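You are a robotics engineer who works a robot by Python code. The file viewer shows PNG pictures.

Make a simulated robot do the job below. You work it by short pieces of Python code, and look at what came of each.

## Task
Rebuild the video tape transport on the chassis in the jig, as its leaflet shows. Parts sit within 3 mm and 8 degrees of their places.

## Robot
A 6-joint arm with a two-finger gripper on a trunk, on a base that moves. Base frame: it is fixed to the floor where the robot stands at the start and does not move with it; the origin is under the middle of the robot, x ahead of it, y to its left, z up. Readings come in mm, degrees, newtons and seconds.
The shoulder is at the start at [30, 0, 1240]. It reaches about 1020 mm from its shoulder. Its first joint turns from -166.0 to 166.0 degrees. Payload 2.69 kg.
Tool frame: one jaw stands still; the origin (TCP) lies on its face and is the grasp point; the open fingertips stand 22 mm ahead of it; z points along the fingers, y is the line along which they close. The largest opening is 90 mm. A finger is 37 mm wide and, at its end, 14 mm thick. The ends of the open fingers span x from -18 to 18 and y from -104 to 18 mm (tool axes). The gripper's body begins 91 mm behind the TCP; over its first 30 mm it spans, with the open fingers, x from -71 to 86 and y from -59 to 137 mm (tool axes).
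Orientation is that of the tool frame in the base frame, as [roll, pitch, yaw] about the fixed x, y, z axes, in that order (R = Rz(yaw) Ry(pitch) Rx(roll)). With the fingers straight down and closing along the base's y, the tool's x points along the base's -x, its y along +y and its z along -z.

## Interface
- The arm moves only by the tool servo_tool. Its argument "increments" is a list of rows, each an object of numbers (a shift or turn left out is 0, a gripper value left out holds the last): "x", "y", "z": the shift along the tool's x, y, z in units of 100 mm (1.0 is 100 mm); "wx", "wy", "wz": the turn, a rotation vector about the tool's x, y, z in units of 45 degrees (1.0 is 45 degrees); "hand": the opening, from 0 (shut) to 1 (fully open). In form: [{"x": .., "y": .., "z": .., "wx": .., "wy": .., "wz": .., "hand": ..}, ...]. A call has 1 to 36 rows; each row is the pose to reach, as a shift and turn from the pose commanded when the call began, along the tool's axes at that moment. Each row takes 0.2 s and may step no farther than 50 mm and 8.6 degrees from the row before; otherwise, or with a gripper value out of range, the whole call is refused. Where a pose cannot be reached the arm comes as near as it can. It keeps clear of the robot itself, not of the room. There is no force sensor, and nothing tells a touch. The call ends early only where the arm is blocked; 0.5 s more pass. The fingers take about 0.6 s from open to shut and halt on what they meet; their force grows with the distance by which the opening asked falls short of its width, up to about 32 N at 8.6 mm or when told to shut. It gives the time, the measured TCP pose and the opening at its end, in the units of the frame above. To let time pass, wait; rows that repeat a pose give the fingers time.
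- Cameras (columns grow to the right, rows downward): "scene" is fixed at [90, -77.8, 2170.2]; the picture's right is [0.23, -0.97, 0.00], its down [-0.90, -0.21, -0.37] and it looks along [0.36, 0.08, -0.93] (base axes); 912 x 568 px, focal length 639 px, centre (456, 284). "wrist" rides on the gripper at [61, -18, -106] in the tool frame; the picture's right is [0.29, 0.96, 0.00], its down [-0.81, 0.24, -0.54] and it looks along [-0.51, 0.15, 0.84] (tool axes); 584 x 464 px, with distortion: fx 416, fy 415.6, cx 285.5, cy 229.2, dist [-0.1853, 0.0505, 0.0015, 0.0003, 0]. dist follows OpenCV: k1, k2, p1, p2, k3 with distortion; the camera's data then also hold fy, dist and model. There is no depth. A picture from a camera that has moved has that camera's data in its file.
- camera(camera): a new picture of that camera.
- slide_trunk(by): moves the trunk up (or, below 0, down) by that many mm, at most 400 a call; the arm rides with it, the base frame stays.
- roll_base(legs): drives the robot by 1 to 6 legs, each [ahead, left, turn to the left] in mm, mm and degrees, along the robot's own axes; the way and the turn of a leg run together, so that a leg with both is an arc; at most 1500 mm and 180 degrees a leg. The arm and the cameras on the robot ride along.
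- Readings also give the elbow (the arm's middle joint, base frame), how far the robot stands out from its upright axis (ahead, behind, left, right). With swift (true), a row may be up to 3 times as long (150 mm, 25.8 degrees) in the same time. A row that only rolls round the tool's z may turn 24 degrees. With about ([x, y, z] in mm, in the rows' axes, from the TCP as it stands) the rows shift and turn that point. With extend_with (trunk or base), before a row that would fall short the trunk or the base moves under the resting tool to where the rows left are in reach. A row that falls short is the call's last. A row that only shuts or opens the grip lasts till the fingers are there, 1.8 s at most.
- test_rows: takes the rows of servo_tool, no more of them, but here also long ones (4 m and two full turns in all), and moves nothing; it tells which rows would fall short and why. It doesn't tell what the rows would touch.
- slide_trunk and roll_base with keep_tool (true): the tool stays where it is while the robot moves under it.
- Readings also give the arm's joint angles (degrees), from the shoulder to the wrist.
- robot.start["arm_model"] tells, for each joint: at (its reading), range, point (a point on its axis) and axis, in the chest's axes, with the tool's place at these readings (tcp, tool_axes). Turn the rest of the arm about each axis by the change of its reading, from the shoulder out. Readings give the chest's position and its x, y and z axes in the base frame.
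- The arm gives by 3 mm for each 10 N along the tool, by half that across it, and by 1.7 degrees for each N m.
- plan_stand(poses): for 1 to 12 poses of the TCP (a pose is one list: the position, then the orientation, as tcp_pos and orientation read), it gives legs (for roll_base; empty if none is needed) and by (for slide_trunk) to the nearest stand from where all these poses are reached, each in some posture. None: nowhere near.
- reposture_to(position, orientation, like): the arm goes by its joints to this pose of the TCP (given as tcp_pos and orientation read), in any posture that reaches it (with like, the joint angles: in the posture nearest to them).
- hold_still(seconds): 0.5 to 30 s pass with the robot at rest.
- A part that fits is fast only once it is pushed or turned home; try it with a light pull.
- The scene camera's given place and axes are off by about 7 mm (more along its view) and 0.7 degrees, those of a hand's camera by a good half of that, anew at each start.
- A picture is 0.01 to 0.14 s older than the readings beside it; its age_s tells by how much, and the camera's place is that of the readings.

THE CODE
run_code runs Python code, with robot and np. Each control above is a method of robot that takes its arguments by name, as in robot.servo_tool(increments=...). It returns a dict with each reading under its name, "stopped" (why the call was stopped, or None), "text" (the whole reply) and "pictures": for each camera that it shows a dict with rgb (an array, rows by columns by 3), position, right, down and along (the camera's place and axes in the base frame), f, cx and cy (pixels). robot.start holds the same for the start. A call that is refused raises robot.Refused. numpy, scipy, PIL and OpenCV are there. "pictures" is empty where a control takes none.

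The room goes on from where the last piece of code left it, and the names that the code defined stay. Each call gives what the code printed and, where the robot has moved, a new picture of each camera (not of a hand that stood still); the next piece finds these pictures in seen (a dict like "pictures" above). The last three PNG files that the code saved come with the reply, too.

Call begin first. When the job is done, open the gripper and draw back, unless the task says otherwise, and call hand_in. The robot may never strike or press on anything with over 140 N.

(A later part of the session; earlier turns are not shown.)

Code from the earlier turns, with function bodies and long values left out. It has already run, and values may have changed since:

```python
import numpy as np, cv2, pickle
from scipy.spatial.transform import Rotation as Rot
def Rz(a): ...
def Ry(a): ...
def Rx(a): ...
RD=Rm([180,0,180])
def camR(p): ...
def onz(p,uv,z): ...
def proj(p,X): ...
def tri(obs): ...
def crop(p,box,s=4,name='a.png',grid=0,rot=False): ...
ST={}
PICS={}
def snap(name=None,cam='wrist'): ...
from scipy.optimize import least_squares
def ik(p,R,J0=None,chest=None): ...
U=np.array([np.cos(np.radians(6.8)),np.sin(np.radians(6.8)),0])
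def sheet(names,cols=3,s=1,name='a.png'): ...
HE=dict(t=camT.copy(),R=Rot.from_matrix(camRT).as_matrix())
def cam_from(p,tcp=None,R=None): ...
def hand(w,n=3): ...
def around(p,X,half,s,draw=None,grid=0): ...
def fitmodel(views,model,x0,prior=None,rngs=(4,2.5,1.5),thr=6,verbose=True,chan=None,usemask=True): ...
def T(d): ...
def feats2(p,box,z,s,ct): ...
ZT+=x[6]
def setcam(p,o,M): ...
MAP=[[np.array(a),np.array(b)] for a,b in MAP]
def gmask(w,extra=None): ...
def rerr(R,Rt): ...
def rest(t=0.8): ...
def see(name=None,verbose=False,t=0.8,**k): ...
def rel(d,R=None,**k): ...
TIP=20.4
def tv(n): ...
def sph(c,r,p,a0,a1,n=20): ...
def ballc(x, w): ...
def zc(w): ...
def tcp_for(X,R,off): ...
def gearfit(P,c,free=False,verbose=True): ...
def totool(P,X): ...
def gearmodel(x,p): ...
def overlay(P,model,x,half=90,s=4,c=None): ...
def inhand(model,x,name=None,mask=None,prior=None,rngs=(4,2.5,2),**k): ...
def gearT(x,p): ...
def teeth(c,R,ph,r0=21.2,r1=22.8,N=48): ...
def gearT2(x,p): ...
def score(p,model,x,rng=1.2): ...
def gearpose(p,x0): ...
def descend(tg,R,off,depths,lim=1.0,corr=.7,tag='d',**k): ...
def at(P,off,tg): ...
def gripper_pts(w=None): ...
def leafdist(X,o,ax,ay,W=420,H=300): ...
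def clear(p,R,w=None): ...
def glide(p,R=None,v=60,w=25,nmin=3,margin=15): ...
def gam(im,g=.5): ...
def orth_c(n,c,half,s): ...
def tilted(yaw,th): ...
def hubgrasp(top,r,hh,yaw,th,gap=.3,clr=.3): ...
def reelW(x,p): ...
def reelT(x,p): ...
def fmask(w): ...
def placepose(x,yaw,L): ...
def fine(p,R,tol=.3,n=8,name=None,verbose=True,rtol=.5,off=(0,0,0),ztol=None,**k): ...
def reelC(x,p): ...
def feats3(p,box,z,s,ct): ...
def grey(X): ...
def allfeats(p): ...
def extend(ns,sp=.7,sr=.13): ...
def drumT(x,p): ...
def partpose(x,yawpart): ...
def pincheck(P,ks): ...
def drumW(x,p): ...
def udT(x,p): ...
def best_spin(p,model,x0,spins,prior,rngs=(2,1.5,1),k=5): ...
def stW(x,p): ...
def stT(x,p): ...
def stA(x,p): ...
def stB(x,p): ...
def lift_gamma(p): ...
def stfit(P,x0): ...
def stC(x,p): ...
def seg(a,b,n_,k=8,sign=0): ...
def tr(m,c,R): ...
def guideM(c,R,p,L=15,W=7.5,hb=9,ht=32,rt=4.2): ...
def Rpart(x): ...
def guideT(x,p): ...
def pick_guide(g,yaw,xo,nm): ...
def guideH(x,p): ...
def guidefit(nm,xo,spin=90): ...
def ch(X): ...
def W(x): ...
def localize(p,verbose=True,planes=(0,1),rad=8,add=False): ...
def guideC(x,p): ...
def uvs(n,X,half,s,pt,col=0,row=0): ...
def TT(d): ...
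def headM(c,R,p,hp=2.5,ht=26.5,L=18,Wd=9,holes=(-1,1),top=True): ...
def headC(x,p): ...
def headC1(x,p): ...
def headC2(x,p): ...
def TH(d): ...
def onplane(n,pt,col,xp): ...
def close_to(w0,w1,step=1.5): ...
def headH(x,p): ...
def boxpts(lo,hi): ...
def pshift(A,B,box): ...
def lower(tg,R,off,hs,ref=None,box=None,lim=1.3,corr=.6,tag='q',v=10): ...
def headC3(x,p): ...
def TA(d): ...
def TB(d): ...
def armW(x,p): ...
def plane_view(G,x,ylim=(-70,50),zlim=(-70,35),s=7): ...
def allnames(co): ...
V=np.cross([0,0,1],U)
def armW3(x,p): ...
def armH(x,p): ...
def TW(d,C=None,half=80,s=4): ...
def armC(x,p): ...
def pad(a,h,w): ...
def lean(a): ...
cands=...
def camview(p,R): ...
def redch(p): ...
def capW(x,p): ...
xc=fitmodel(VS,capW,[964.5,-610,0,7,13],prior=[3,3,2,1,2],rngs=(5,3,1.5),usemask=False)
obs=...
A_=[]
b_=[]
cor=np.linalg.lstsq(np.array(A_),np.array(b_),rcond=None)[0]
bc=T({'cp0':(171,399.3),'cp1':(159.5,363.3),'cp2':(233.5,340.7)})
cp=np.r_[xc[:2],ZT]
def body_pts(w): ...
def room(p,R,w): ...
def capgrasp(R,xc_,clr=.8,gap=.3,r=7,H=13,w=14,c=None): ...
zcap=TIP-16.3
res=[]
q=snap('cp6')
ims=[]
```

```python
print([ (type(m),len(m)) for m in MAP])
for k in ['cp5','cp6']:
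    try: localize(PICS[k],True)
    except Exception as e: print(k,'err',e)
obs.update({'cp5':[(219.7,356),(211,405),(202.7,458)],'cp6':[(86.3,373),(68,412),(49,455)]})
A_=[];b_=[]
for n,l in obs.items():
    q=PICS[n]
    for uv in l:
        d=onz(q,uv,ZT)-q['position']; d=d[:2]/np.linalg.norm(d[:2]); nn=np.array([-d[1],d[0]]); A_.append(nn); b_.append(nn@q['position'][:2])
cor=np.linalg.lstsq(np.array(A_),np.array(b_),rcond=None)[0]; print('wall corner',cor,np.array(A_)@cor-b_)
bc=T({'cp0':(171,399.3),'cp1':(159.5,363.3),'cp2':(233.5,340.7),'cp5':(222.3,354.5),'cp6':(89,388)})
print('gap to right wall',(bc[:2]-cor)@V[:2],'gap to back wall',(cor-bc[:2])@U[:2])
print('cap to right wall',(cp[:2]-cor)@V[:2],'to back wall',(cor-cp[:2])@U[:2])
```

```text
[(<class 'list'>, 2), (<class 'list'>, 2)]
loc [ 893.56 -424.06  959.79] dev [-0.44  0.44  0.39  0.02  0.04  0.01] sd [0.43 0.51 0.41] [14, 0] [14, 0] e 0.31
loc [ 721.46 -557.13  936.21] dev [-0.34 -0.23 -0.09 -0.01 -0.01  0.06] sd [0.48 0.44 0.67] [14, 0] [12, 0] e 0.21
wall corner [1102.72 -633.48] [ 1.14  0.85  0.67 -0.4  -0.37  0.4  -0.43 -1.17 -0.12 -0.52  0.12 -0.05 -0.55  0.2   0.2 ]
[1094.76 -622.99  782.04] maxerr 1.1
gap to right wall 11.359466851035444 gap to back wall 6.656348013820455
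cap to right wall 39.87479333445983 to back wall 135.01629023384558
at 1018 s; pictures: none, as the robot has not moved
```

```python
def balls(w):
    z0=zc(w); return np.array([[s_*14,-w-9-dy,z0-dz] for s_ in (-1,1) for dy,dz in ((0,0),(8,16),(14,29),(19,42))])
def room(p,R,w,det=False):
    B=np.vstack([body_pts(w),np.array([[x_,y_,z_] for x_ in (-18,18) for y_,z_ in ((0,TIP),(14,TIP-3),(18,5),(0,-28),(25,-28),(25,-90))])]); rr=np.zeros(len(B))
    B=np.vstack([B,balls(w)]); rr=np.r_[rr,np.full(8,9.5)]
    X=B@R.T+p-cp; u=X@U; v=X@V; h=X[:,2]
    def boxd(u0,u1,v0,v1,hh): return np.sqrt(np.maximum(0,np.maximum(u0-u,u-u1))**2+np.maximum(0,np.maximum(v0-v,v-v1))**2+np.maximum(0,h-hh)**2)-rr
    D=dict(right=v+38.5-rr,back=133-u-rr,post=boxd(64,84,83,103,56),inner=boxd(-42,-22,113,150,42),case=boxd(-150,80,68,400,24))
    if det: return {k:(round(d.min(),1),B[d.argmin()].round()) for k,d in D.items()}
    return {k:d.min() for k,d in D.items()}
def capgrasp(R,xc_,clr=.9,gap=.3,r=7,H=13,w=14,wa=17,c=None):
    c=cp if c is None else c
    t=np.linspace(0,2*np.pi,72,endpoint=False); ring=np.vstack([np.c_[r*np.cos(t),r*np.sin(t),np.full(72,h)] for h in (2,H)])
    lowf=(np.array([[s_*16.5,y_,TIP] for s_ in (-1,1) for y_ in (.3,5)])@R.T)[:,2].min(); lowc=(balls(wa)@R.T)[:,2].min()-9
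    qz=clr-min(lowf,lowc); ax=R[:2,0]; m0=R@[xc_,-w-9,zc(w)]
    q=np.r_[np.linalg.solve([ax,R[:2,1]],[-m0[:2]@ax,(ring@R[:,1]).max()-(.3-gap)-qz*R[2,1]]),qz]
    m=m0+q; top=((ring-q)@R); top=top[top[:,1].argmax()]
    return c+q,dict(hc=m[2],edge=top,cl=np.hypot(*m[:2])-16,phi=np.degrees(np.arcsin(R[2,1])),lowf=lowf+qz,lowc=lowc+qz)
res=[]
for yaw in list(range(-110,-39,5))+list(range(70,150,5)):
    for lam in range(-36,37,2):
        for th in (12,13,14,15,16,17):
            for xx_ in (7,9,11):
                R_=Rz(yaw)@RD@Ry(lam)@Rx(-th); s_=np.sign(-R_[2,0])
                p_,inf=capgrasp(R_,s_*xx_)
                if inf['hc']>13.0: continue
                rm=room(p_,R_,17); res.append((min(rm.values()),yaw,lam,th,xx_*s_,inf,p_,R_))
res.sort(key=lambda a:-a[0])
for a in [a for a in res if a[1]<0][:5]+[a for a in res if a[1]>0][:7]: print(round(a[0],1),a[1:5],{k:np.round(v,1).tolist() for k,v in a[5].items()},'\n    ',{k:(float(v[0]),v[1].tolist()) for k,v in room(a[6],a[7],17,True).items()})
```

```text
7.6 (-85, -32, 15, np.float64(11.0)) {'hc': 12.8, 'edge': [11.9, 0.0, 9.4], 'cl': 0.7, 'phi': 12.7, 'lowf': 1.7, 'lowc': 0.9} 
     {'right': (7.6, [-14.0, -26.0, 5.0]), 'back': (8.5, [35.0, 145.0, -88.0]), 'post': (40.9, [70.0, 45.0, -91.0]), 'inner': (7.9, [86.0, -30.0, -91.0]), 'case': (22.1, [86.0, -45.0, -91.0])}
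7.6 (-85, -32, 16, np.float64(11.0)) {'hc': 12.9, 'edge': [12.0, 0.0, 9.9], 'cl': 0.8, 'phi': 13.5, 'lowf': 2.1, 'lowc': 0.9} 
     {'right': (7.6, [-14.0, -26.0, 5.0]), 'back': (10.9, [35.0, 145.0, -88.0]), 'post': (43.0, [70.0, 45.0, -91.0]), 'inner': (8.2, [86.0, -30.0, -91.0]), 'case': (21.5, [86.0, -45.0, -91.0])}
7.5 (-85, -32, 17, np.float64(11.0)) {'hc': 12.9, 'edge': [12.0, 0.0, 10.4], 'cl': 0.9, 'phi': 14.4, 'lowf': 2.5, 'lowc': 0.9} 
     {'right': (7.5, [-14.0, -26.0, 5.0]), 'back': (13.3, [35.0, 145.0, -88.0]), 'post': (44.8, [35.0, 75.0, -88.0]), 'inner': (8.9, [86.0, -30.0, -91.0]), 'case': (20.8, [86.0, -45.0, -91.0])}
7.3 (-90, -26, 17, np.float64(11.0)) {'hc': 12.7, 'edge': [12.0, -0.0, 10.3], 'cl': 0.9, 'phi': 15.2, 'lowf': 2.4, 'lowc': 0.9} 
     {'right': (7.6, [-18.0, 0.0, 20.0]), 'back': (7.3, [35.0, 145.0, -88.0]), 'post': (39.4, [86.0, 45.0, -91.0]), 'inner': (17.7, [86.0, -45.0, -91.0]), 'case': (31.8, [86.0, -45.0, -91.0])}
7.2 (-85, -30, 15, np.float64(11.0)) {'hc': 12.8, 'edge': [11.9, 0.0, 9.4], 'cl': 0.7, 'phi': 13.0, 'lowf': 1.6, 'lowc': 0.9} 
     {'right': (7.2, [-14.0, -26.0, 5.0]), 'back': (8.6, [35.0, 145.0, -88.0]), 'post': (41.7, [86.0, 45.0, -91.0]), 'inner': (11.6, [86.0, -30.0, -91.0]), 'case': (25.9, [86.0, -45.0, -91.0])}
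7.9 (105, 36, 14, np.float64(-11.0)) {'hc': 12.9, 'edge': [-11.9, -0.0, 9.0], 'cl': 0.6, 'phi': 11.3, 'lowf': 1.4, 'lowc': 0.9} 
     {'right': (7.9, [18.0, 0.0, 20.0]), 'back': (11.3, [-0.0, -80.0, -300.0]), 'post': (8.7, [-35.0, -70.0, -88.0]), 'inner': (20.4, [-71.0, 25.0, -91.0]), 'case': (24.0, [-71.0, -45.0, -91.0])}
7.7 (110, 32, 17, np.float64(-11.0)) {'hc': 12.9, 'edge': [-12.0, -0.0, 10.4], 'cl': 0.9, 'phi': 14.4, 'lowf': 2.5, 'lowc': 0.9} 
     {'right': (7.7, [18.0, 0.0, 20.0]), 'back': (7.9, [31.0, -74.0, -300.0]), 'post': (8.5, [-35.0, -70.0, -88.0]), 'inner': (29.7, [-71.0, 25.0, -91.0]), 'case': (28.8, [-71.0, -45.0, -91.0])}
7.7 (105, 36, 13, np.float64(-11.0)) {'hc': 12.9, 'edge': [-11.9, 0.0, 8.5], 'cl': 0.5, 'phi': 10.5, 'lowf': 1.0, 'lowc': 0.9} 
     {'right': (7.7, [18.0, 0.0, 20.0]), 'back': (16.5, [-0.0, -80.0, -300.0]), 'post': (9.0, [-35.0, -70.0, -88.0]), 'inner': (20.2, [-71.0, 25.0, -91.0]), 'case': (24.5, [-71.0, -45.0, -91.0])}
7.6 (105, 34, 14, np.float64(-11.0)) {'hc': 12.8, 'edge': [-11.9, -0.0, 9.0], 'cl': 0.6, 'phi': 11.6, 'lowf': 1.3, 'lowc': 0.9} 
     {'right': (7.6, [18.0, 0.0, 20.0]), 'back': (10.1, [-0.0, -80.0, -300.0]), 'post': (11.4, [-35.0, -70.0, -88.0]), 'inner': (24.5, [-71.0, 25.0, -91.0]), 'case': (27.4, [-71.0, -45.0, -91.0])}
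7.5 (110, 32, 16, np.float64(-11.0)) {'hc': 12.9, 'edge': [-12.0, 0.0, 9.9], 'cl': 0.8, 'phi': 13.5, 'lowf': 2.1, 'lowc': 0.9} 
     {'right': (7.5, [18.0, 0.0, 20.0]), 'back': (13.0, [31.0, -74.0, -300.0]), 'post': (9.3, [-35.0, -70.0, -88.0]), 'inner': (29.6, [-71.0, 25.0, -91.0]), 'case': (29.4, [-71.0, -45.0, -91.0])}
7.5 (110, 34, 15, np.float64(-11.0)) {'hc': 12.9, 'edge': [-11.9, 0.0, 9.4], 'cl': 0.7, 'phi': 12.4, 'lowf': 1.7, 'lowc': 0.9} 
     {'right': (7.5, [18.0, 0.0, 20.0]), 'back': (20.0, [-0.0, -80.0, -300.0]), 'post': (7.5, [-35.0, -70.0, -88.0]), 'inner': (25.4, [-71.0, 25.0, -91.0]), 'case': (26.8, [-71.0, -45.0, -91.0])}
7.4 (105, 34, 13, np.float64(-11.0)) {'hc': 12.8, 'edge': [-11.4, -0.0, 8.9], 'cl': 0.5, 'phi': 10.7, 'lowf': 0.9, 'lowc': 0.9} 
     {'right': (7.4, [18.0, 0.0, 20.0]), 'back': (15.3, [-0.0, -80.0, -300.0]), 'post': (11.8, [-35.0, -70.0, -88.0]), 'inner': (24.3, [-71.0, 25.0, -91.0]), 'case': (28.0, [-71.0, -45.0, -91.0])}
at 1018 s; pictures: none, as the robot has not moved
```

```python
Rg=Rz(-85)@RD@Ry(-28)@Rx(-16); pg,inf=capgrasp(Rg,11.); print(pg,inf,room(pg,Rg,17,True),ik(pg,Rg))
def pathroom(p0,R0,p1,R1,w):
    rv=Rot.from_matrix(R0.T@R1).as_rotvec(); m={}
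    for s in np.linspace(0,1,15):
        for k,v in room(p0+s*(p1-p0),R0@Rot.from_rotvec(rv*s).as_matrix(),w).items(): m[k]=min(m.get(k,1e9),v)
    return m
def cglide(p,R=None,lim=4,**k):
    R=ST['R'] if R is None else R; m=pathroom(ST['p'],ST['R'],p,R,ST['w'])
    if min(m.values())<lim: raise Exception(str(m))
    return glide(p,R,margin=-30,**k)
hand(24,3)
cglide(np.array([800,-520,945]),Rz(-40)@RD@Ry(-8),v=90,w=30,lim=20)
cglide(np.array([890,-555,920]),Rg,v=80,w=30,lim=20)
cglide(pg+[0,0,60]+V*20-U*10,Rg,v=60,lim=10)
rest(); q=snap('cp7'); q['mask']=gmask(ST['w'])
cglide(pg+[0,0,35]+V*6,Rg,v=30,lim=8)
rest(); q=snap('cp8'); q['mask']=gmask(ST['w'])
sheet([overlay(PICS[n],capW,xc,60,6,c=cp+[0,0,7]) for n in ['cp7','cp8']],2,1,'h.png')
```

```text
[ 968.52 -614.38  810.59] {'hc': np.float64(12.741655387587983), 'edge': array([11.95,  0.  ,  9.85]), 'cl': np.float64(0.8041905977360031), 'phi': np.float64(14.085723528192572), 'lowf': np.float64(1.9846148007057351), 'lowc': np.float64(0.8999999999999986)} {'right': (np.float64(6.8), array([-14., -26.,   5.])), 'back': (np.float64(11.1), array([ 35., 145., -88.])), 'post': (np.float64(44.7), array([ 86.,  45., -91.])), 'inner': (np.float64(15.5), array([ 86., -30., -91.])), 'case': (np.float64(28.9), array([ 86., -45., -91.]))} (array([  8.12,  66.25,   0.  ,  66.69, 134.47, -31.57, -71.22]), np.float64(3.0491138171015173e-13))
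at 1029 s; pictures: scene, wrist, h.png
```

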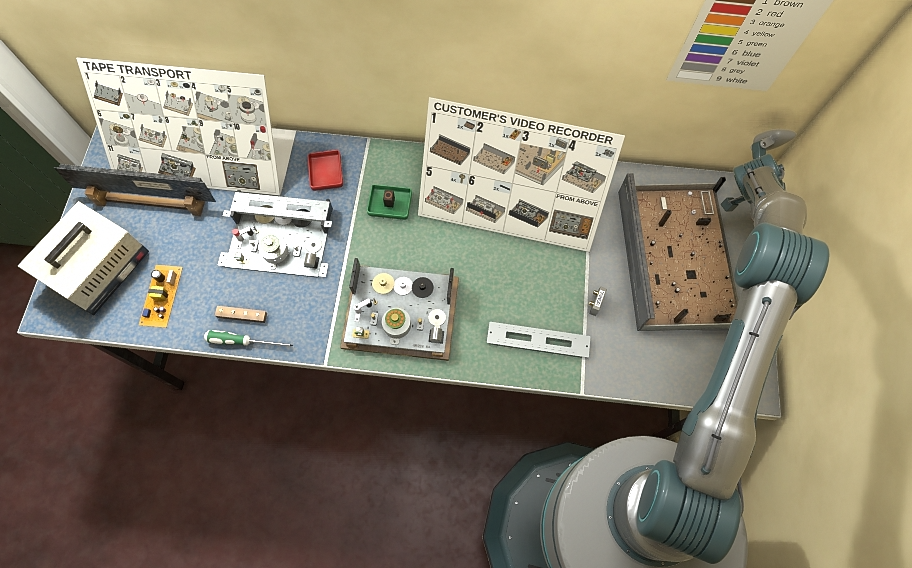

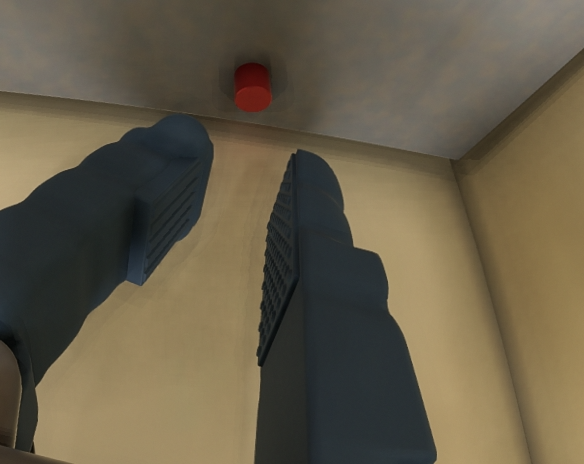

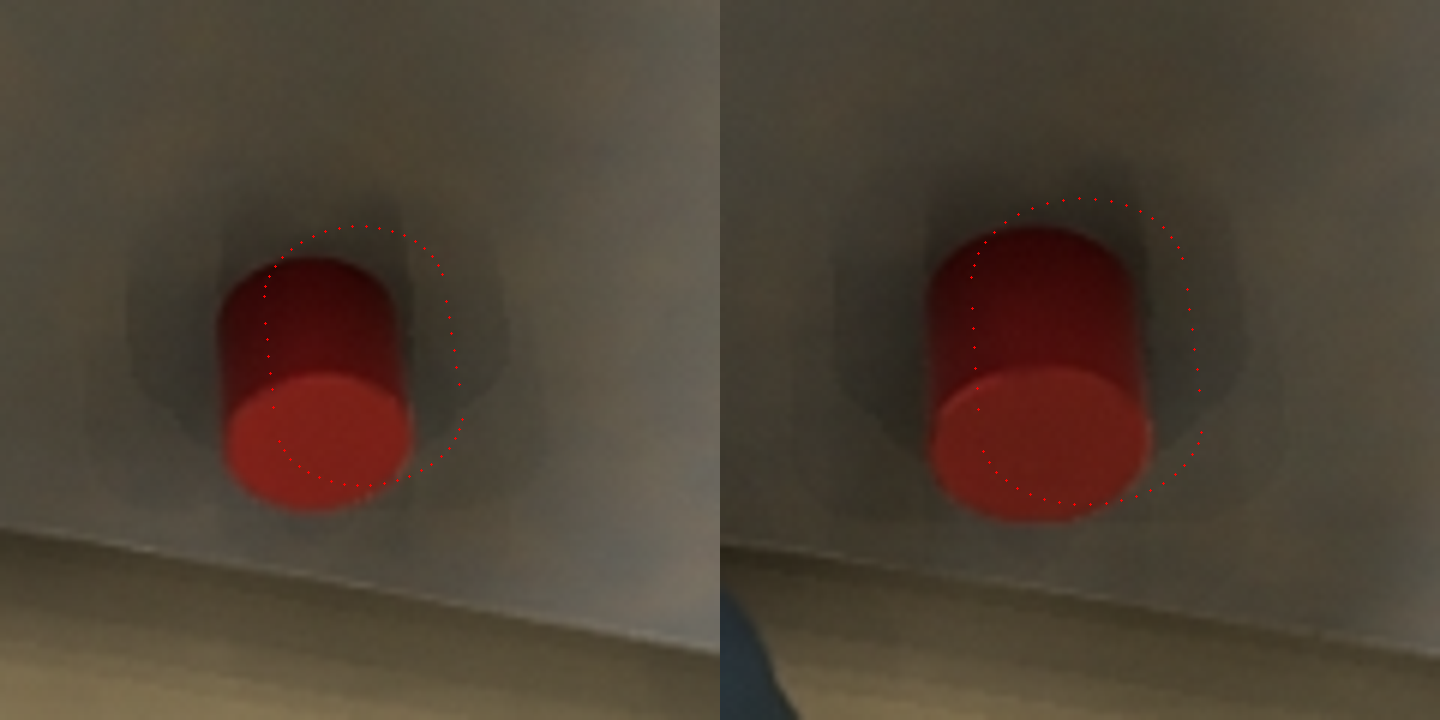

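```python
print(ST['r']['joint angles'])
ALL=['cp1','cp2','cp3','cp5','cp6','cp7','cp8']
def redc(n):
    a=PICS[n]['rgb'].astype(float); m=((a[...,0]-a[...,1])/(a[...,0]+a[...,1]+20)>.3); u,v=proj(PICS[n],cp+[0,0,6.5]); yy,xx=np.nonzero(m); k=(abs(xx-u)<40)&(abs(yy-v)<45); return np.array([xx[k].mean(),yy[k].mean()]),k.sum(),np.array([u,v])
ob={}
for n in ALL:
    c_,k,uv=redc(n); print(n,c_,k,c_-uv,PICS[n]['position'])
    if k>20: ob[n]=c_
X,e=tri([(PICS[n],uv) for n,uv in ob.items()]); print(X,X[2]-ZT,e)
x2=fitmodel([redch(PICS[n]) for n in ob],capW,[X[0],X[1],X[2]-ZT-6.5,6.7,12.8],prior=[3,3,3,1,2],rngs=(4,3,1.5),usemask=False)
sheet([overlay(PICS[n],capW,x2,30,6,c=X) for n in ob],4,1,'h.png')
```

```text
[7.5, 61.8, 0.0, 69.5, -44.0, 33.2, 107.6]
cp1 [161.77 277.46] 265 [-0.07  0.17] [ 721.66 -525.78 1074.25]
cp2 [212.45 229.68] 361 [-0.09  0.25] [ 805.38 -530.02 1053.53]
cp3 [268.43 174.06] 431 [-0.01  0.02] [ 839.02 -500.85 1031.36]
cp5 [145.13 270.38] 273 [-0.22  0.07] [ 837.52 -385.24 1073.1 ]
cp6 [118.61 322.5 ] 257 [0.14 0.41] [ 658.23 -581.62 1049.74]
cp7 [264.57  76.8 ] 1118 [-8.25  4.65] [ 897.8 -500.9  927.2]
cp8 [251.89  87.27] 1531 [-8.45  3.7 ] [ 912.8 -513.6  903.3]
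[ 961.2  -608.96  793.67] 10.0565318544285 [array([-0.1,  0.1]), array([-0.3, -0.9]), array([-1.6, -0.4]), array([-2.2, -0.1]), array([0.1, 0.8]), array([ 4.1, -2.2]), array([ 3.1, -0.5])]
fit [ 959.96 -608.77    5.01    6.28   11.94] sd [0.07 0.09 0.16 0.05 0.19] n 286 med 0.58
at 1029 s; pictures: h.png
```

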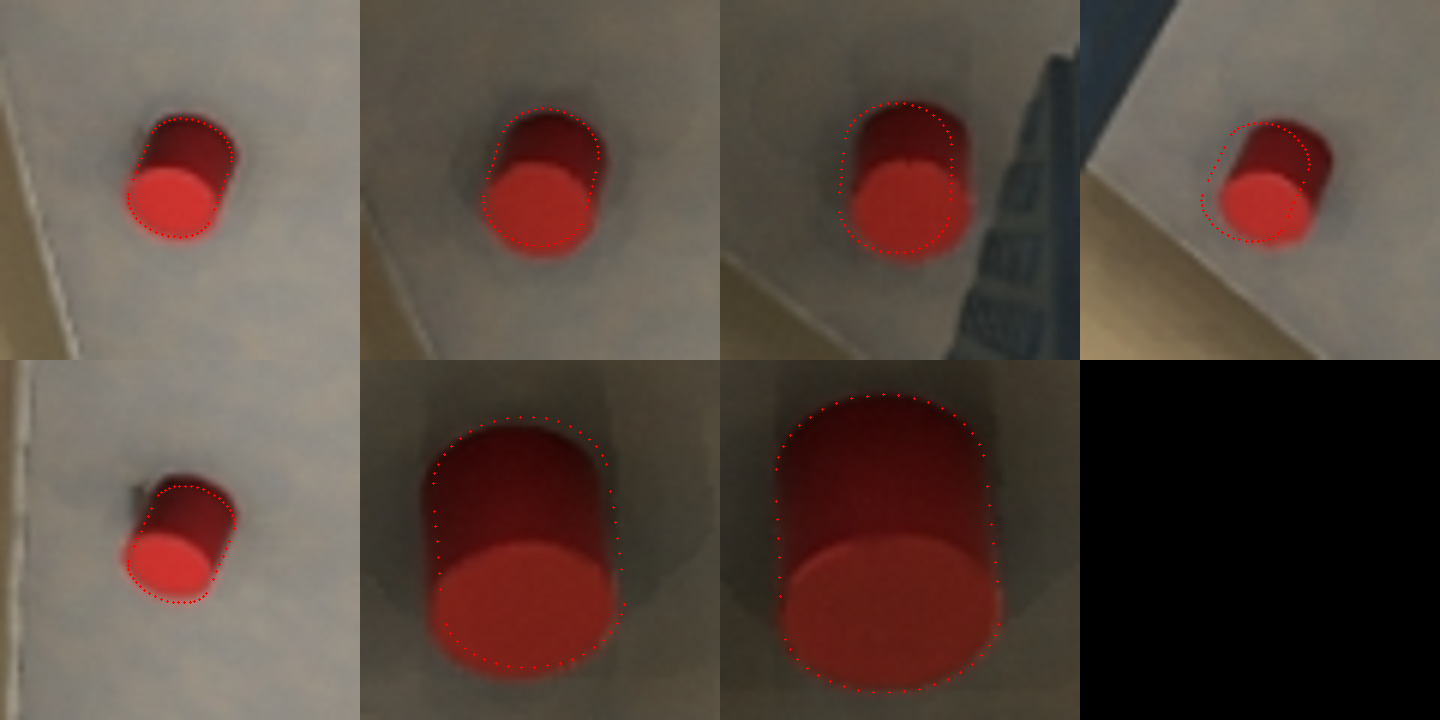

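```python
q=PICS['cp8']; print([k for k in q.keys()]); print(q['position'],ST['p']+ST['R']@HE['t'],HE['t']); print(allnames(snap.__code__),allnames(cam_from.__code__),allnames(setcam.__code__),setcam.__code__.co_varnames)
print(np.degrees(Rot.from_matrix(camR(q).T@(ST['R']@HE['R'])).as_rotvec()))
```

```text
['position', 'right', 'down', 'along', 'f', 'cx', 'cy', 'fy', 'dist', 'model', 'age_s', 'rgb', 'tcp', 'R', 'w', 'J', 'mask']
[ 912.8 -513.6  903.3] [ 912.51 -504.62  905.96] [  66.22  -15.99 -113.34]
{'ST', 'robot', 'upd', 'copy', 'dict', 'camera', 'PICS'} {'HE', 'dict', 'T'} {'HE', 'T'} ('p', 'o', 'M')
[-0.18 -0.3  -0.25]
at 1029 s; pictures: none, as the robot has not moved
```

```python
def calib(n,tcp=None,R=None):
    q=PICS[n]; tcp=q['tcp'] if tcp is None else tcp; R=q['R'] if R is None else R
    q['position']=tcp+R@HE['t']; q['right'],q['down'],q['along']=(R@HE['R']).T; q['tv']=np.array(tcp); q['Rv']=np.array(R); return q
for n in ['cp7','cp8']: calib(n)
ob={}
for n in ALL:
    c_,k,uv=redc(n); print(n,c_,k,c_-uv); ob[n]=c_
X,e=tri([(PICS[n],uv) for n,uv in ob.items()]); print(X,X[2]-ZT,e)
x2=fitmodel([redch(PICS[n]) for n in ob],capW,[X[0],X[1],X[2]-ZT-6.5,6.7,12.8],prior=[3,3,3,1,2],rngs=(4,3,1.5),usemask=False)
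for n in ['cp7','cp8']:
    try:
        q=dict(PICS[n]); localize(q,True)
    except Exception as e: print(n,'err',e)
sheet([overlay(PICS[n],capW,x2,30,6,c=X) for n in ob],4,1,'h.png')
```

```text
cp1 [161.77 277.46] 265 [-0.07  0.17]
cp2 [212.45 229.68] 361 [-0.09  0.25]
cp3 [268.43 174.06] 431 [-0.01  0.02]
cp5 [145.13 270.38] 273 [-0.22  0.07]
cp6 [118.61 322.5 ] 257 [0.14 0.41]
cp7 [264.57  76.8 ] 1118 [-1.88 -2.09]
cp8 [251.89  87.27] 1531 [-1.77 -6.13]
[ 963.58 -609.58  790.  ] 6.3903453715191745 [array([ 0.4, -0.5]), array([ 0.4, -0.8]), array([ 0. , -0.7]), array([ 0.2, -0.6]), array([ 0.3, -0.6]), array([1.4, 1.3]), array([1.2, 5.2])]
fit [ 963.46 -609.65    0.79    6.68   12.39] sd [0.07 0.06 0.17 0.04 0.21] n 315 med 0.21
loc [ 954.65 -595.85  870.3 ] dev [ 0.85 -0.45  0.3  -0.02 -0.07  0.05] sd [0.17 0.23 0.15] [27, 0] [37, 0] e 0.70
loc [ 968.68 -609.21  846.02] dev [ 1.08 -1.21  1.42 -0.07 -0.03  0.06] sd [0.13 0.19 0.12] [16, 0] [25, 0] e 0.74
at 1029 s; pictures: h.png
```

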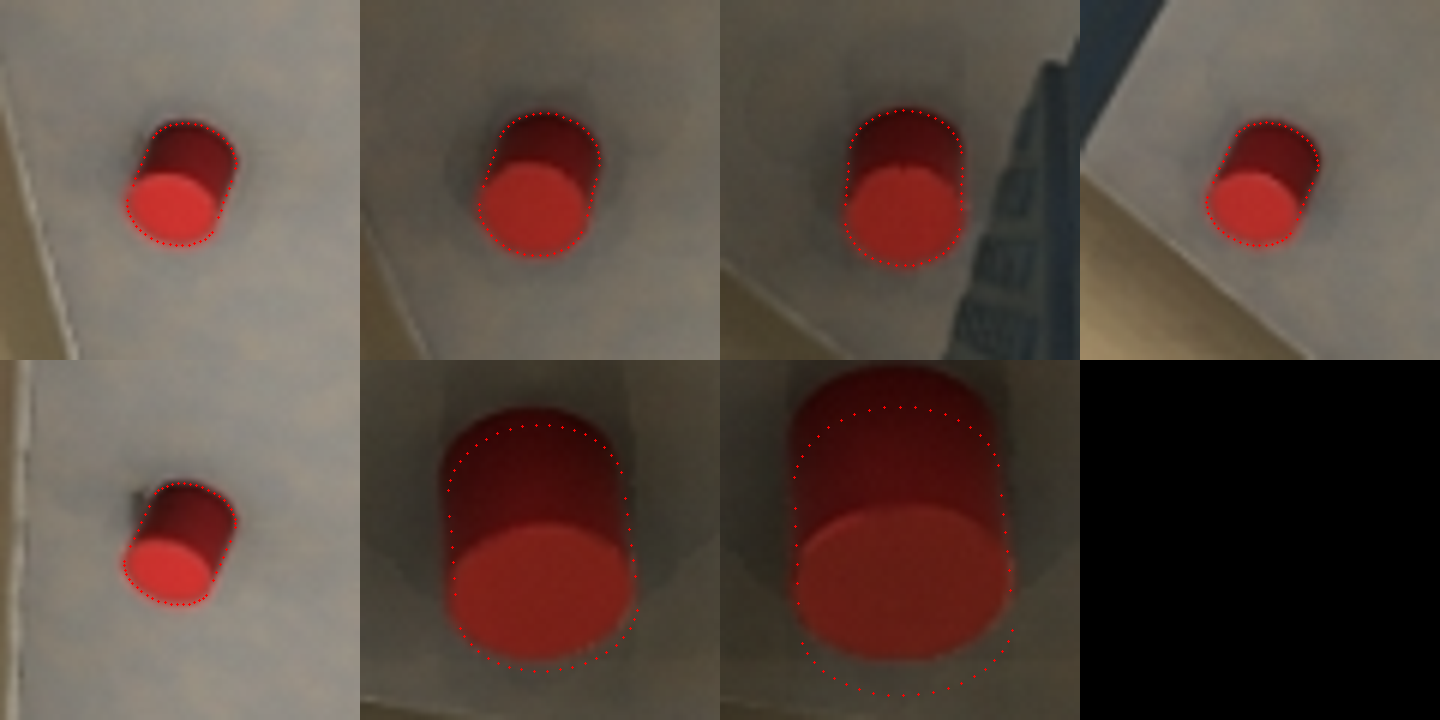

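```python
try: extend(['cp7','cp8'])
except Exception as e: print('err',e)
def capW3(x,p): return capW(np.r_[x[:3],x[3],x[4]],p)
def caprel(name):
    P=see(name,True)
    x=fitmodel([redch(P)],capW3,[xc[0],xc[1],0,6.75,12.8],prior=[.6,.6,.6,.3,.5],rngs=(7,4,2),usemask=False,verbose=False)
    c=np.array([x[0],x[1],ZT+x[2]]); P['cap']=x
    e=(P['tv']-c)-(pg-cp); print(' cap',x,'err U,V,z',np.round([e@U,e@V,e[2]],2),'rot',np.round(np.degrees(Rot.from_matrix(P['Rv']@Rg.T).as_rotvec()),2)); return P,e
P,e=caprel('cp9')
cglide(ST['p']-e+[0,0,16],Rg,v=25)
hand(17.3,3); print(ST['w'])
P,e=caprel('cp10')
sheet([overlay(PICS[n],capW,PICS[n]['cap'],70,6,c=cp+[0,0,12]) for n in ['cp9','cp10']],2,1,'h.png')
```

```text
med 0.24573676511200035
cp7 [ 0.97 -0.48  0.19 -0.05 -0.01 -0.02] 70 27
cp8 [ 0.9  -1.12  1.44 -0.03 -0.11  0.03] 70 16
loc [ 968.51 -609.27  846.05] dev [ 0.91 -1.27  1.45 -0.05 -0.09  0.  ] sd [0.09 0.14 0.09] [46, 0] [56, 0] e 0.68
 cap [ 963.72 -609.79   -0.14    6.77   12.86] err U,V,z [ 0.79  4.98 35.6 ] rot [ 0.03  0.1  -0.29]
16.7
loc [ 968.2  -614.16  826.24] dev [ 1.    0.04 -0.96 -0.04  0.08  0.11] sd [0.08 0.12 0.09] [34, 0] [40, 0] e 0.72
 cap [ 963.83 -609.82   -0.07    6.72   13.03] err U,V,z [-0.19  0.2  15.72] rot [0.03 0.36 0.27]
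at 1032 s; pictures: scene, wrist, h.png
```

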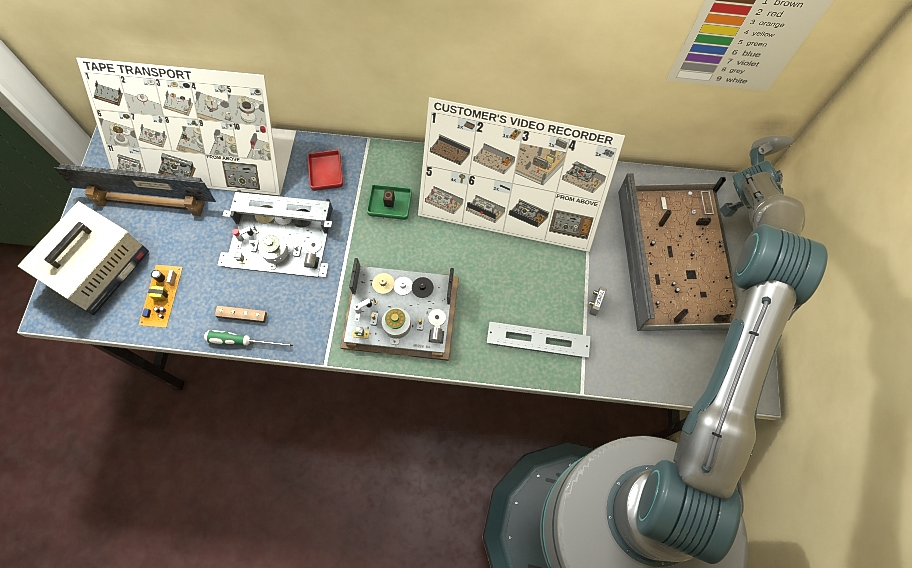

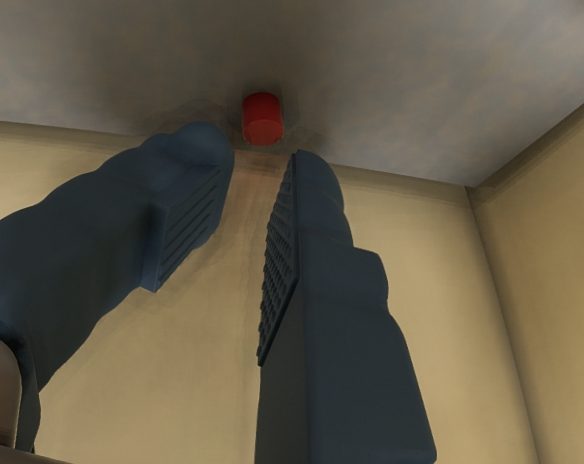

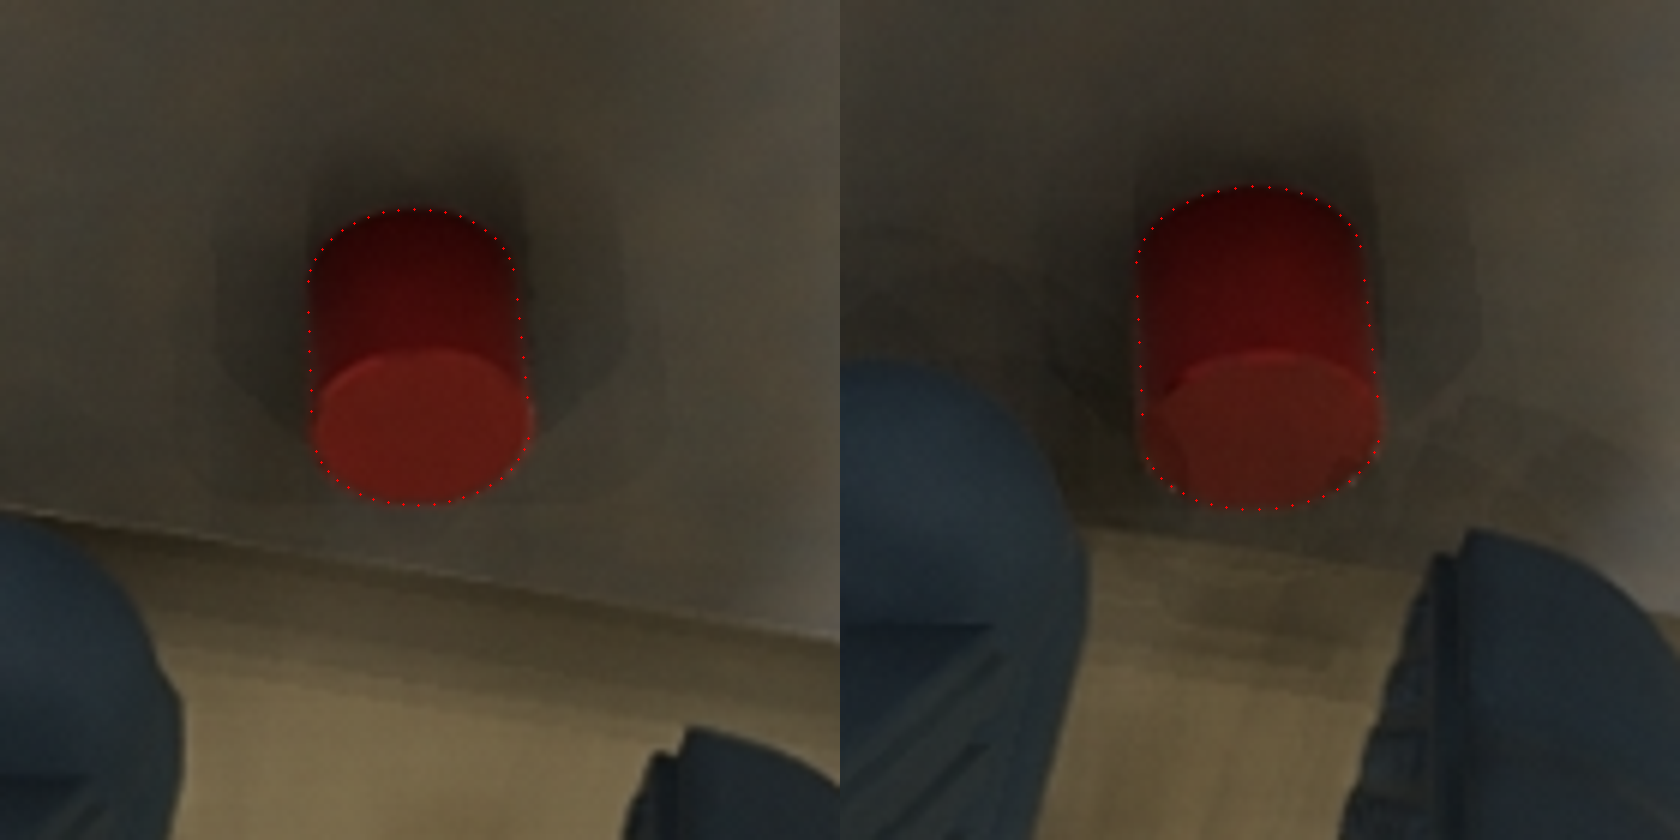

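```python
cglide(ST['p']-e+[0,0,6]+.3*U,Rg,v=15)
P,e=caprel('cp11')
cglide(ST['p']-e+[0,0,0.3]+.2*U,Rg,v=10)
P,e=caprel('cp12')
sheet([overlay(PICS[n],capW,PICS[n]['cap'],70,6,c=cp+[0,0,12]) for n in ['cp11','cp12']],2,1,'h.png')
```

```text
loc [ 969.39 -614.    815.81] dev [ 1.49  0.8   0.01 -0.02 -0.05 -0.  ] sd [0.07 0.12 0.11] [22, 0] [29, 0] e 0.56
 cap [ 963.8  -609.68   -0.25    6.63   13.11] err U,V,z [1.01 0.06 5.48] rot [ 0.29 -0.2  -0.21]
loc [ 968.44 -615.02  811.4 ] dev [ 0.84 -0.52 -0.1   0.   -0.1  -0.  ] sd [0.1  0.14 0.12] [18, 0] [19, 0] e 0.53
 cap [ 963.55 -609.77   -0.28    6.63   13.21] err U,V,z [ 0.21 -0.77  1.09] rot [-0.18 -0.29 -0.21]
at 1036 s; pictures: scene, wrist, h.png
```

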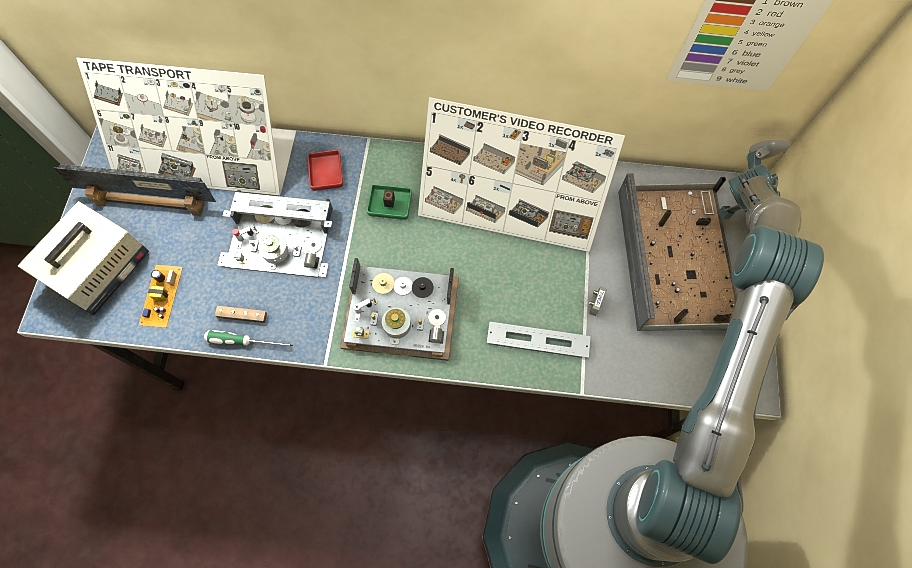

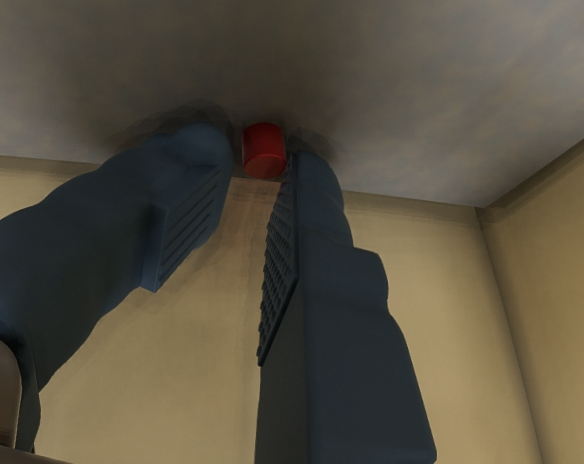

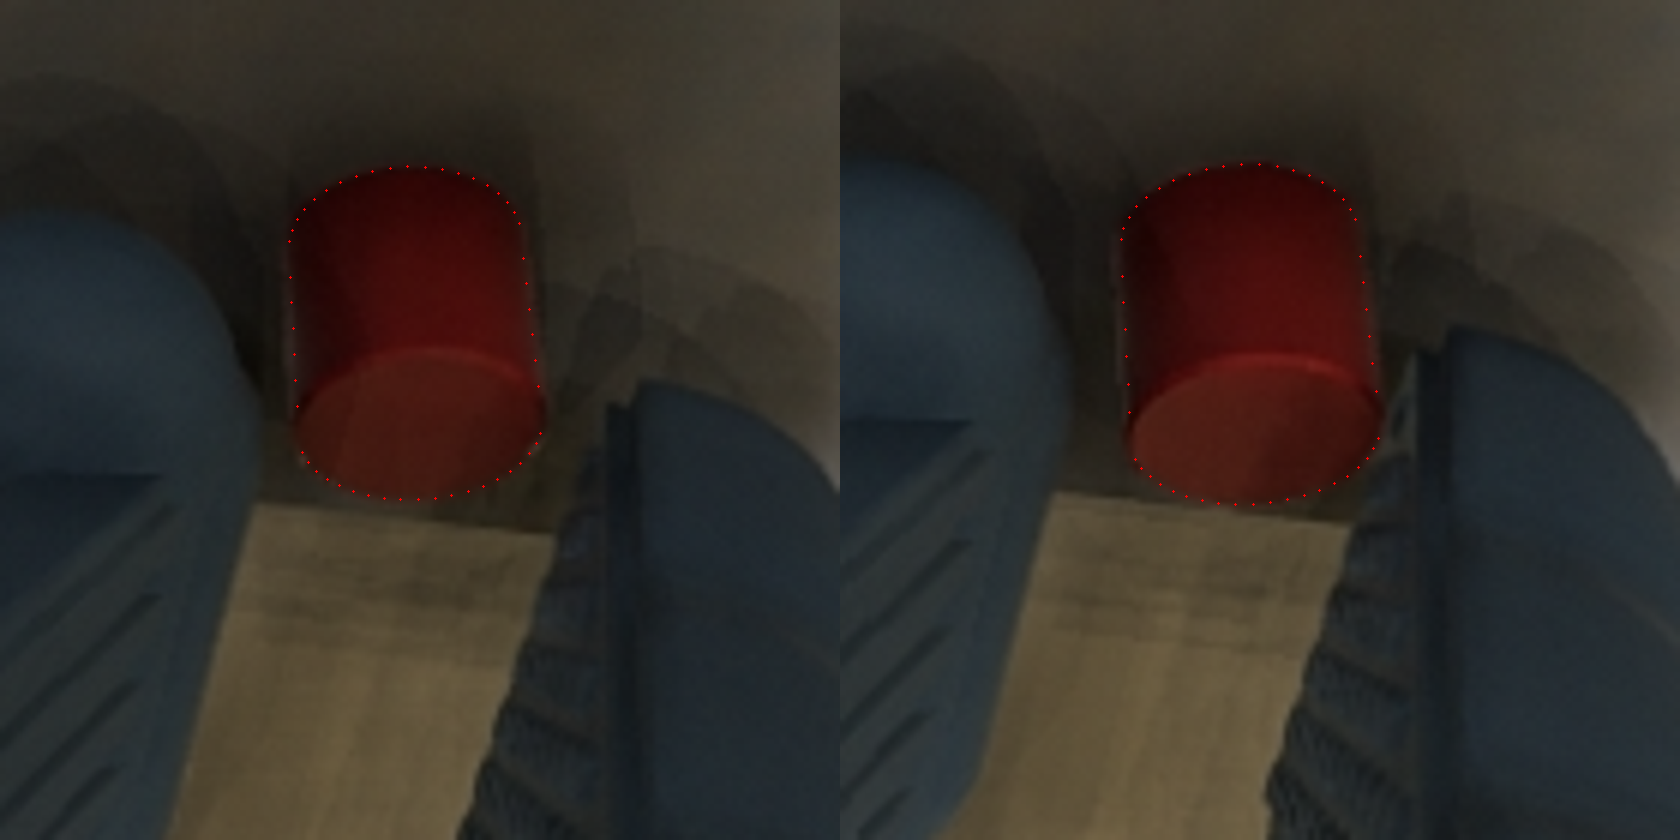

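```python
cglide(ST['p']+[0,0,-1.0]+.5*V-.3*U,Rg,v=8)
P,e=caprel('cp13'); print('loc only',P['tv']-pg)
if P['tv'][2]-pg[2]>.55:
    cglide(ST['p']+[0,0,-(P['tv'][2]-pg[2])-.1],Rg,v=8); P,e=caprel('cp13'); print('loc only',P['tv']-pg)
hand(11.5,6); print(ST['w'])
P,e=caprel('cp14')
sheet([gam(around(tv(n),[15,-6,14],60,7),.7) for n in ['cp13','cp14']],2,1,'h.png')
```

```text
loc [ 967.76 -613.69  809.63] dev [ 0.36  0.11 -0.07 -0.    0.02  0.  ] sd [0.09 0.13 0.11] [10, 0] [17, 0] e 0.46
 cap [ 963.12 -610.02   -0.26    6.67   13.15] err U,V,z [ 0.15  0.82 -0.7 ] rot [-0.12  0.19  0.31]
loc only [-0.75  0.69 -0.96]
24.7
loc [ 967.97 -614.28  809.94] dev [-0.03  0.32 -0.06  0.01 -0.05 -0.05] sd [0.08 0.12 0.11] [12, 0] [18, 0] e 0.59
 cap [ 963.83 -609.98    0.08    6.63   13.07] err U,V,z [-0.41  0.26 -0.73] rot [-0.28 -0.16  0.3 ]
at 1041 s; pictures: scene, wrist, h.png
```

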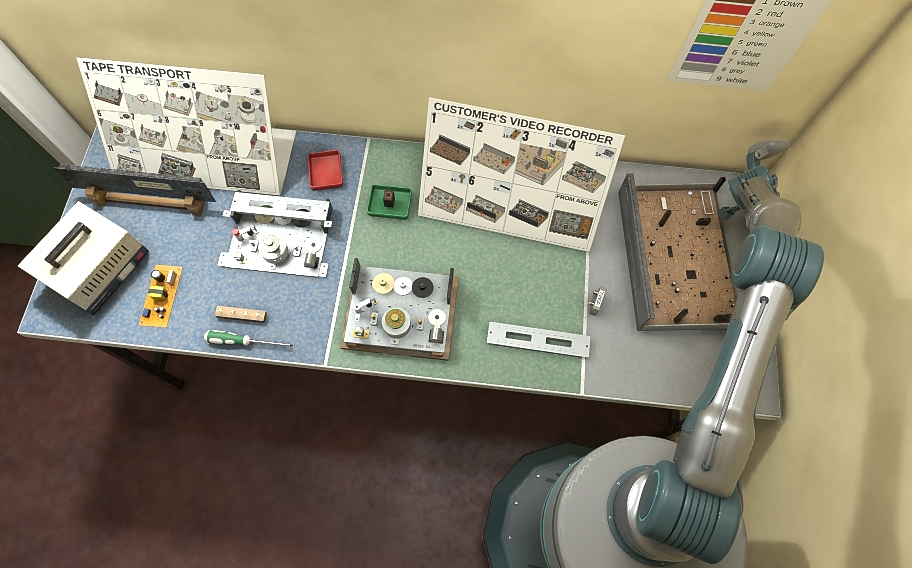

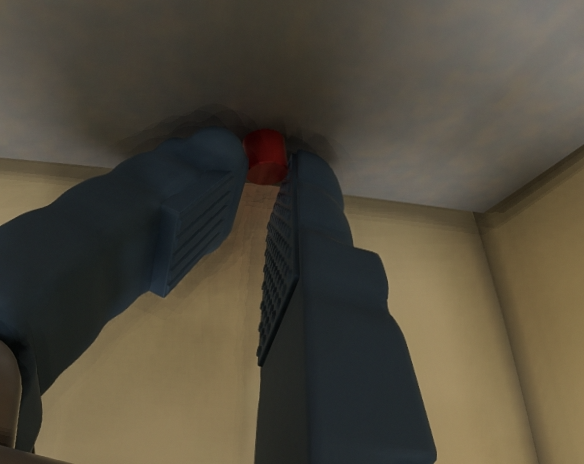

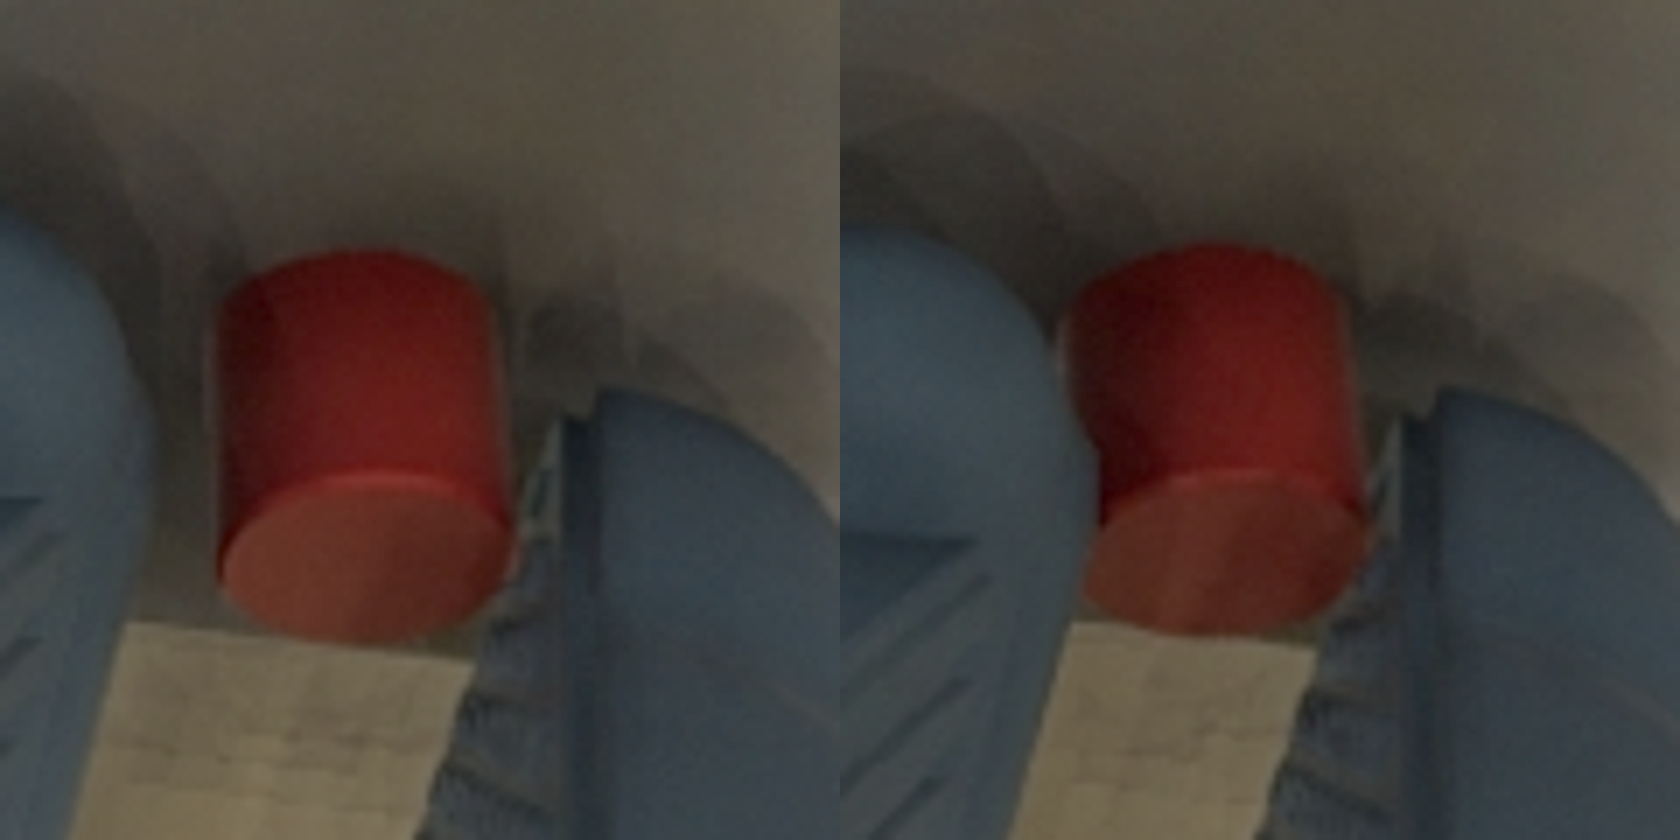

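```python
print(ST['w'],PICS['cp14']['w'],PICS['cp13']['w']); r=robot.hold_still(seconds=0.5); print(r['text'])
```

```text
12.2 12.2 16.7
t: 1041.6
tcp_pos: [968.1, -614.5, 810.0]
orientation: [163.9, 28.3, 95.3]
gripper_width: 12.2
joint angles: [7.9, 65.3, 0.0, 68.6, -47.3, 30.8, 110.5]
elbow: [594.1, -468.2, 1244.8]
trunk travel left (down, up): [-181.0, 359.0]
robot x, y, heading: [176.6, -414.0, -0.4]
stands out: [905.0, 270.0, 270.0, 270.0]
chest position: [187.6, -413.4, 1111.8]
chest axes: [[1.0, -0.0067, -0.0041], [0.0067, 1.0, 0.0006], [0.0041, -0.0006, 1.0]]
at 1042 s; pictures: scene, wrist
```

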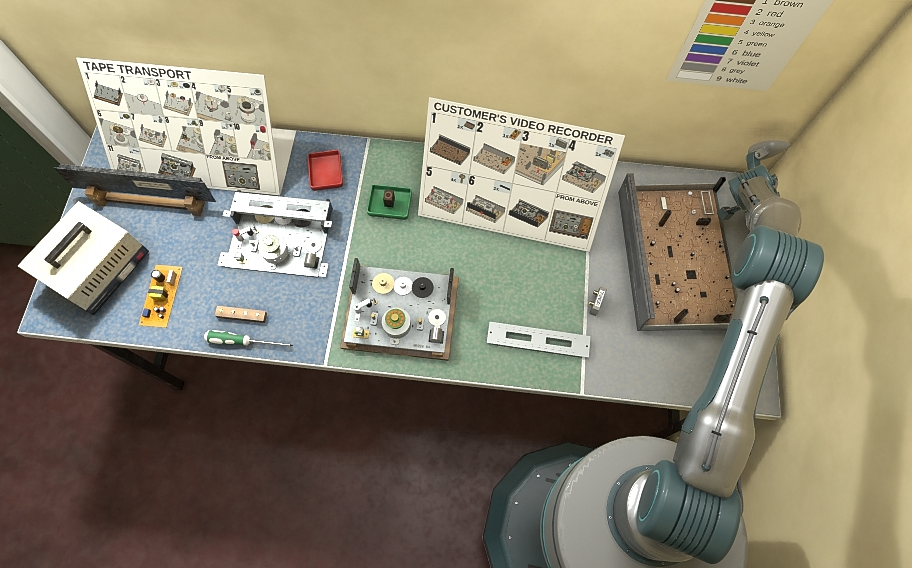

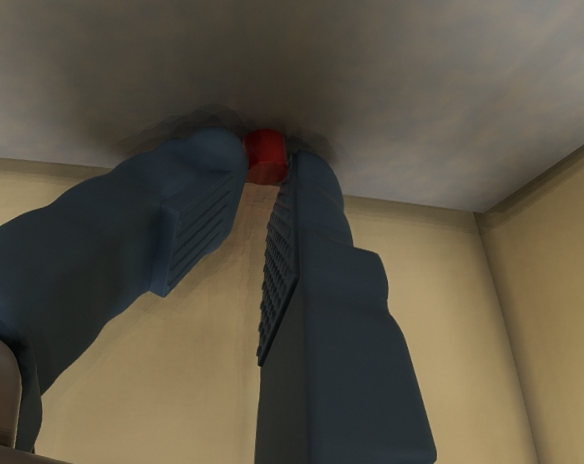

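```python
cglide(ST['p']+[0,0,5],v=8); rest(); q=snap('cp15')
BOX=(250,125,290,188); print(pshift('cp14','cp15',BOX),ST['w'])
sheet([gam(around(tv(n),[15,-6,14],60,7),.7) for n in ['cp14','cp15']],2,1,'h.png')
```

```text
(array([-0.25, -0.25]), 0.89) 12.2
at 1043 s; pictures: scene, wrist, h.png
```

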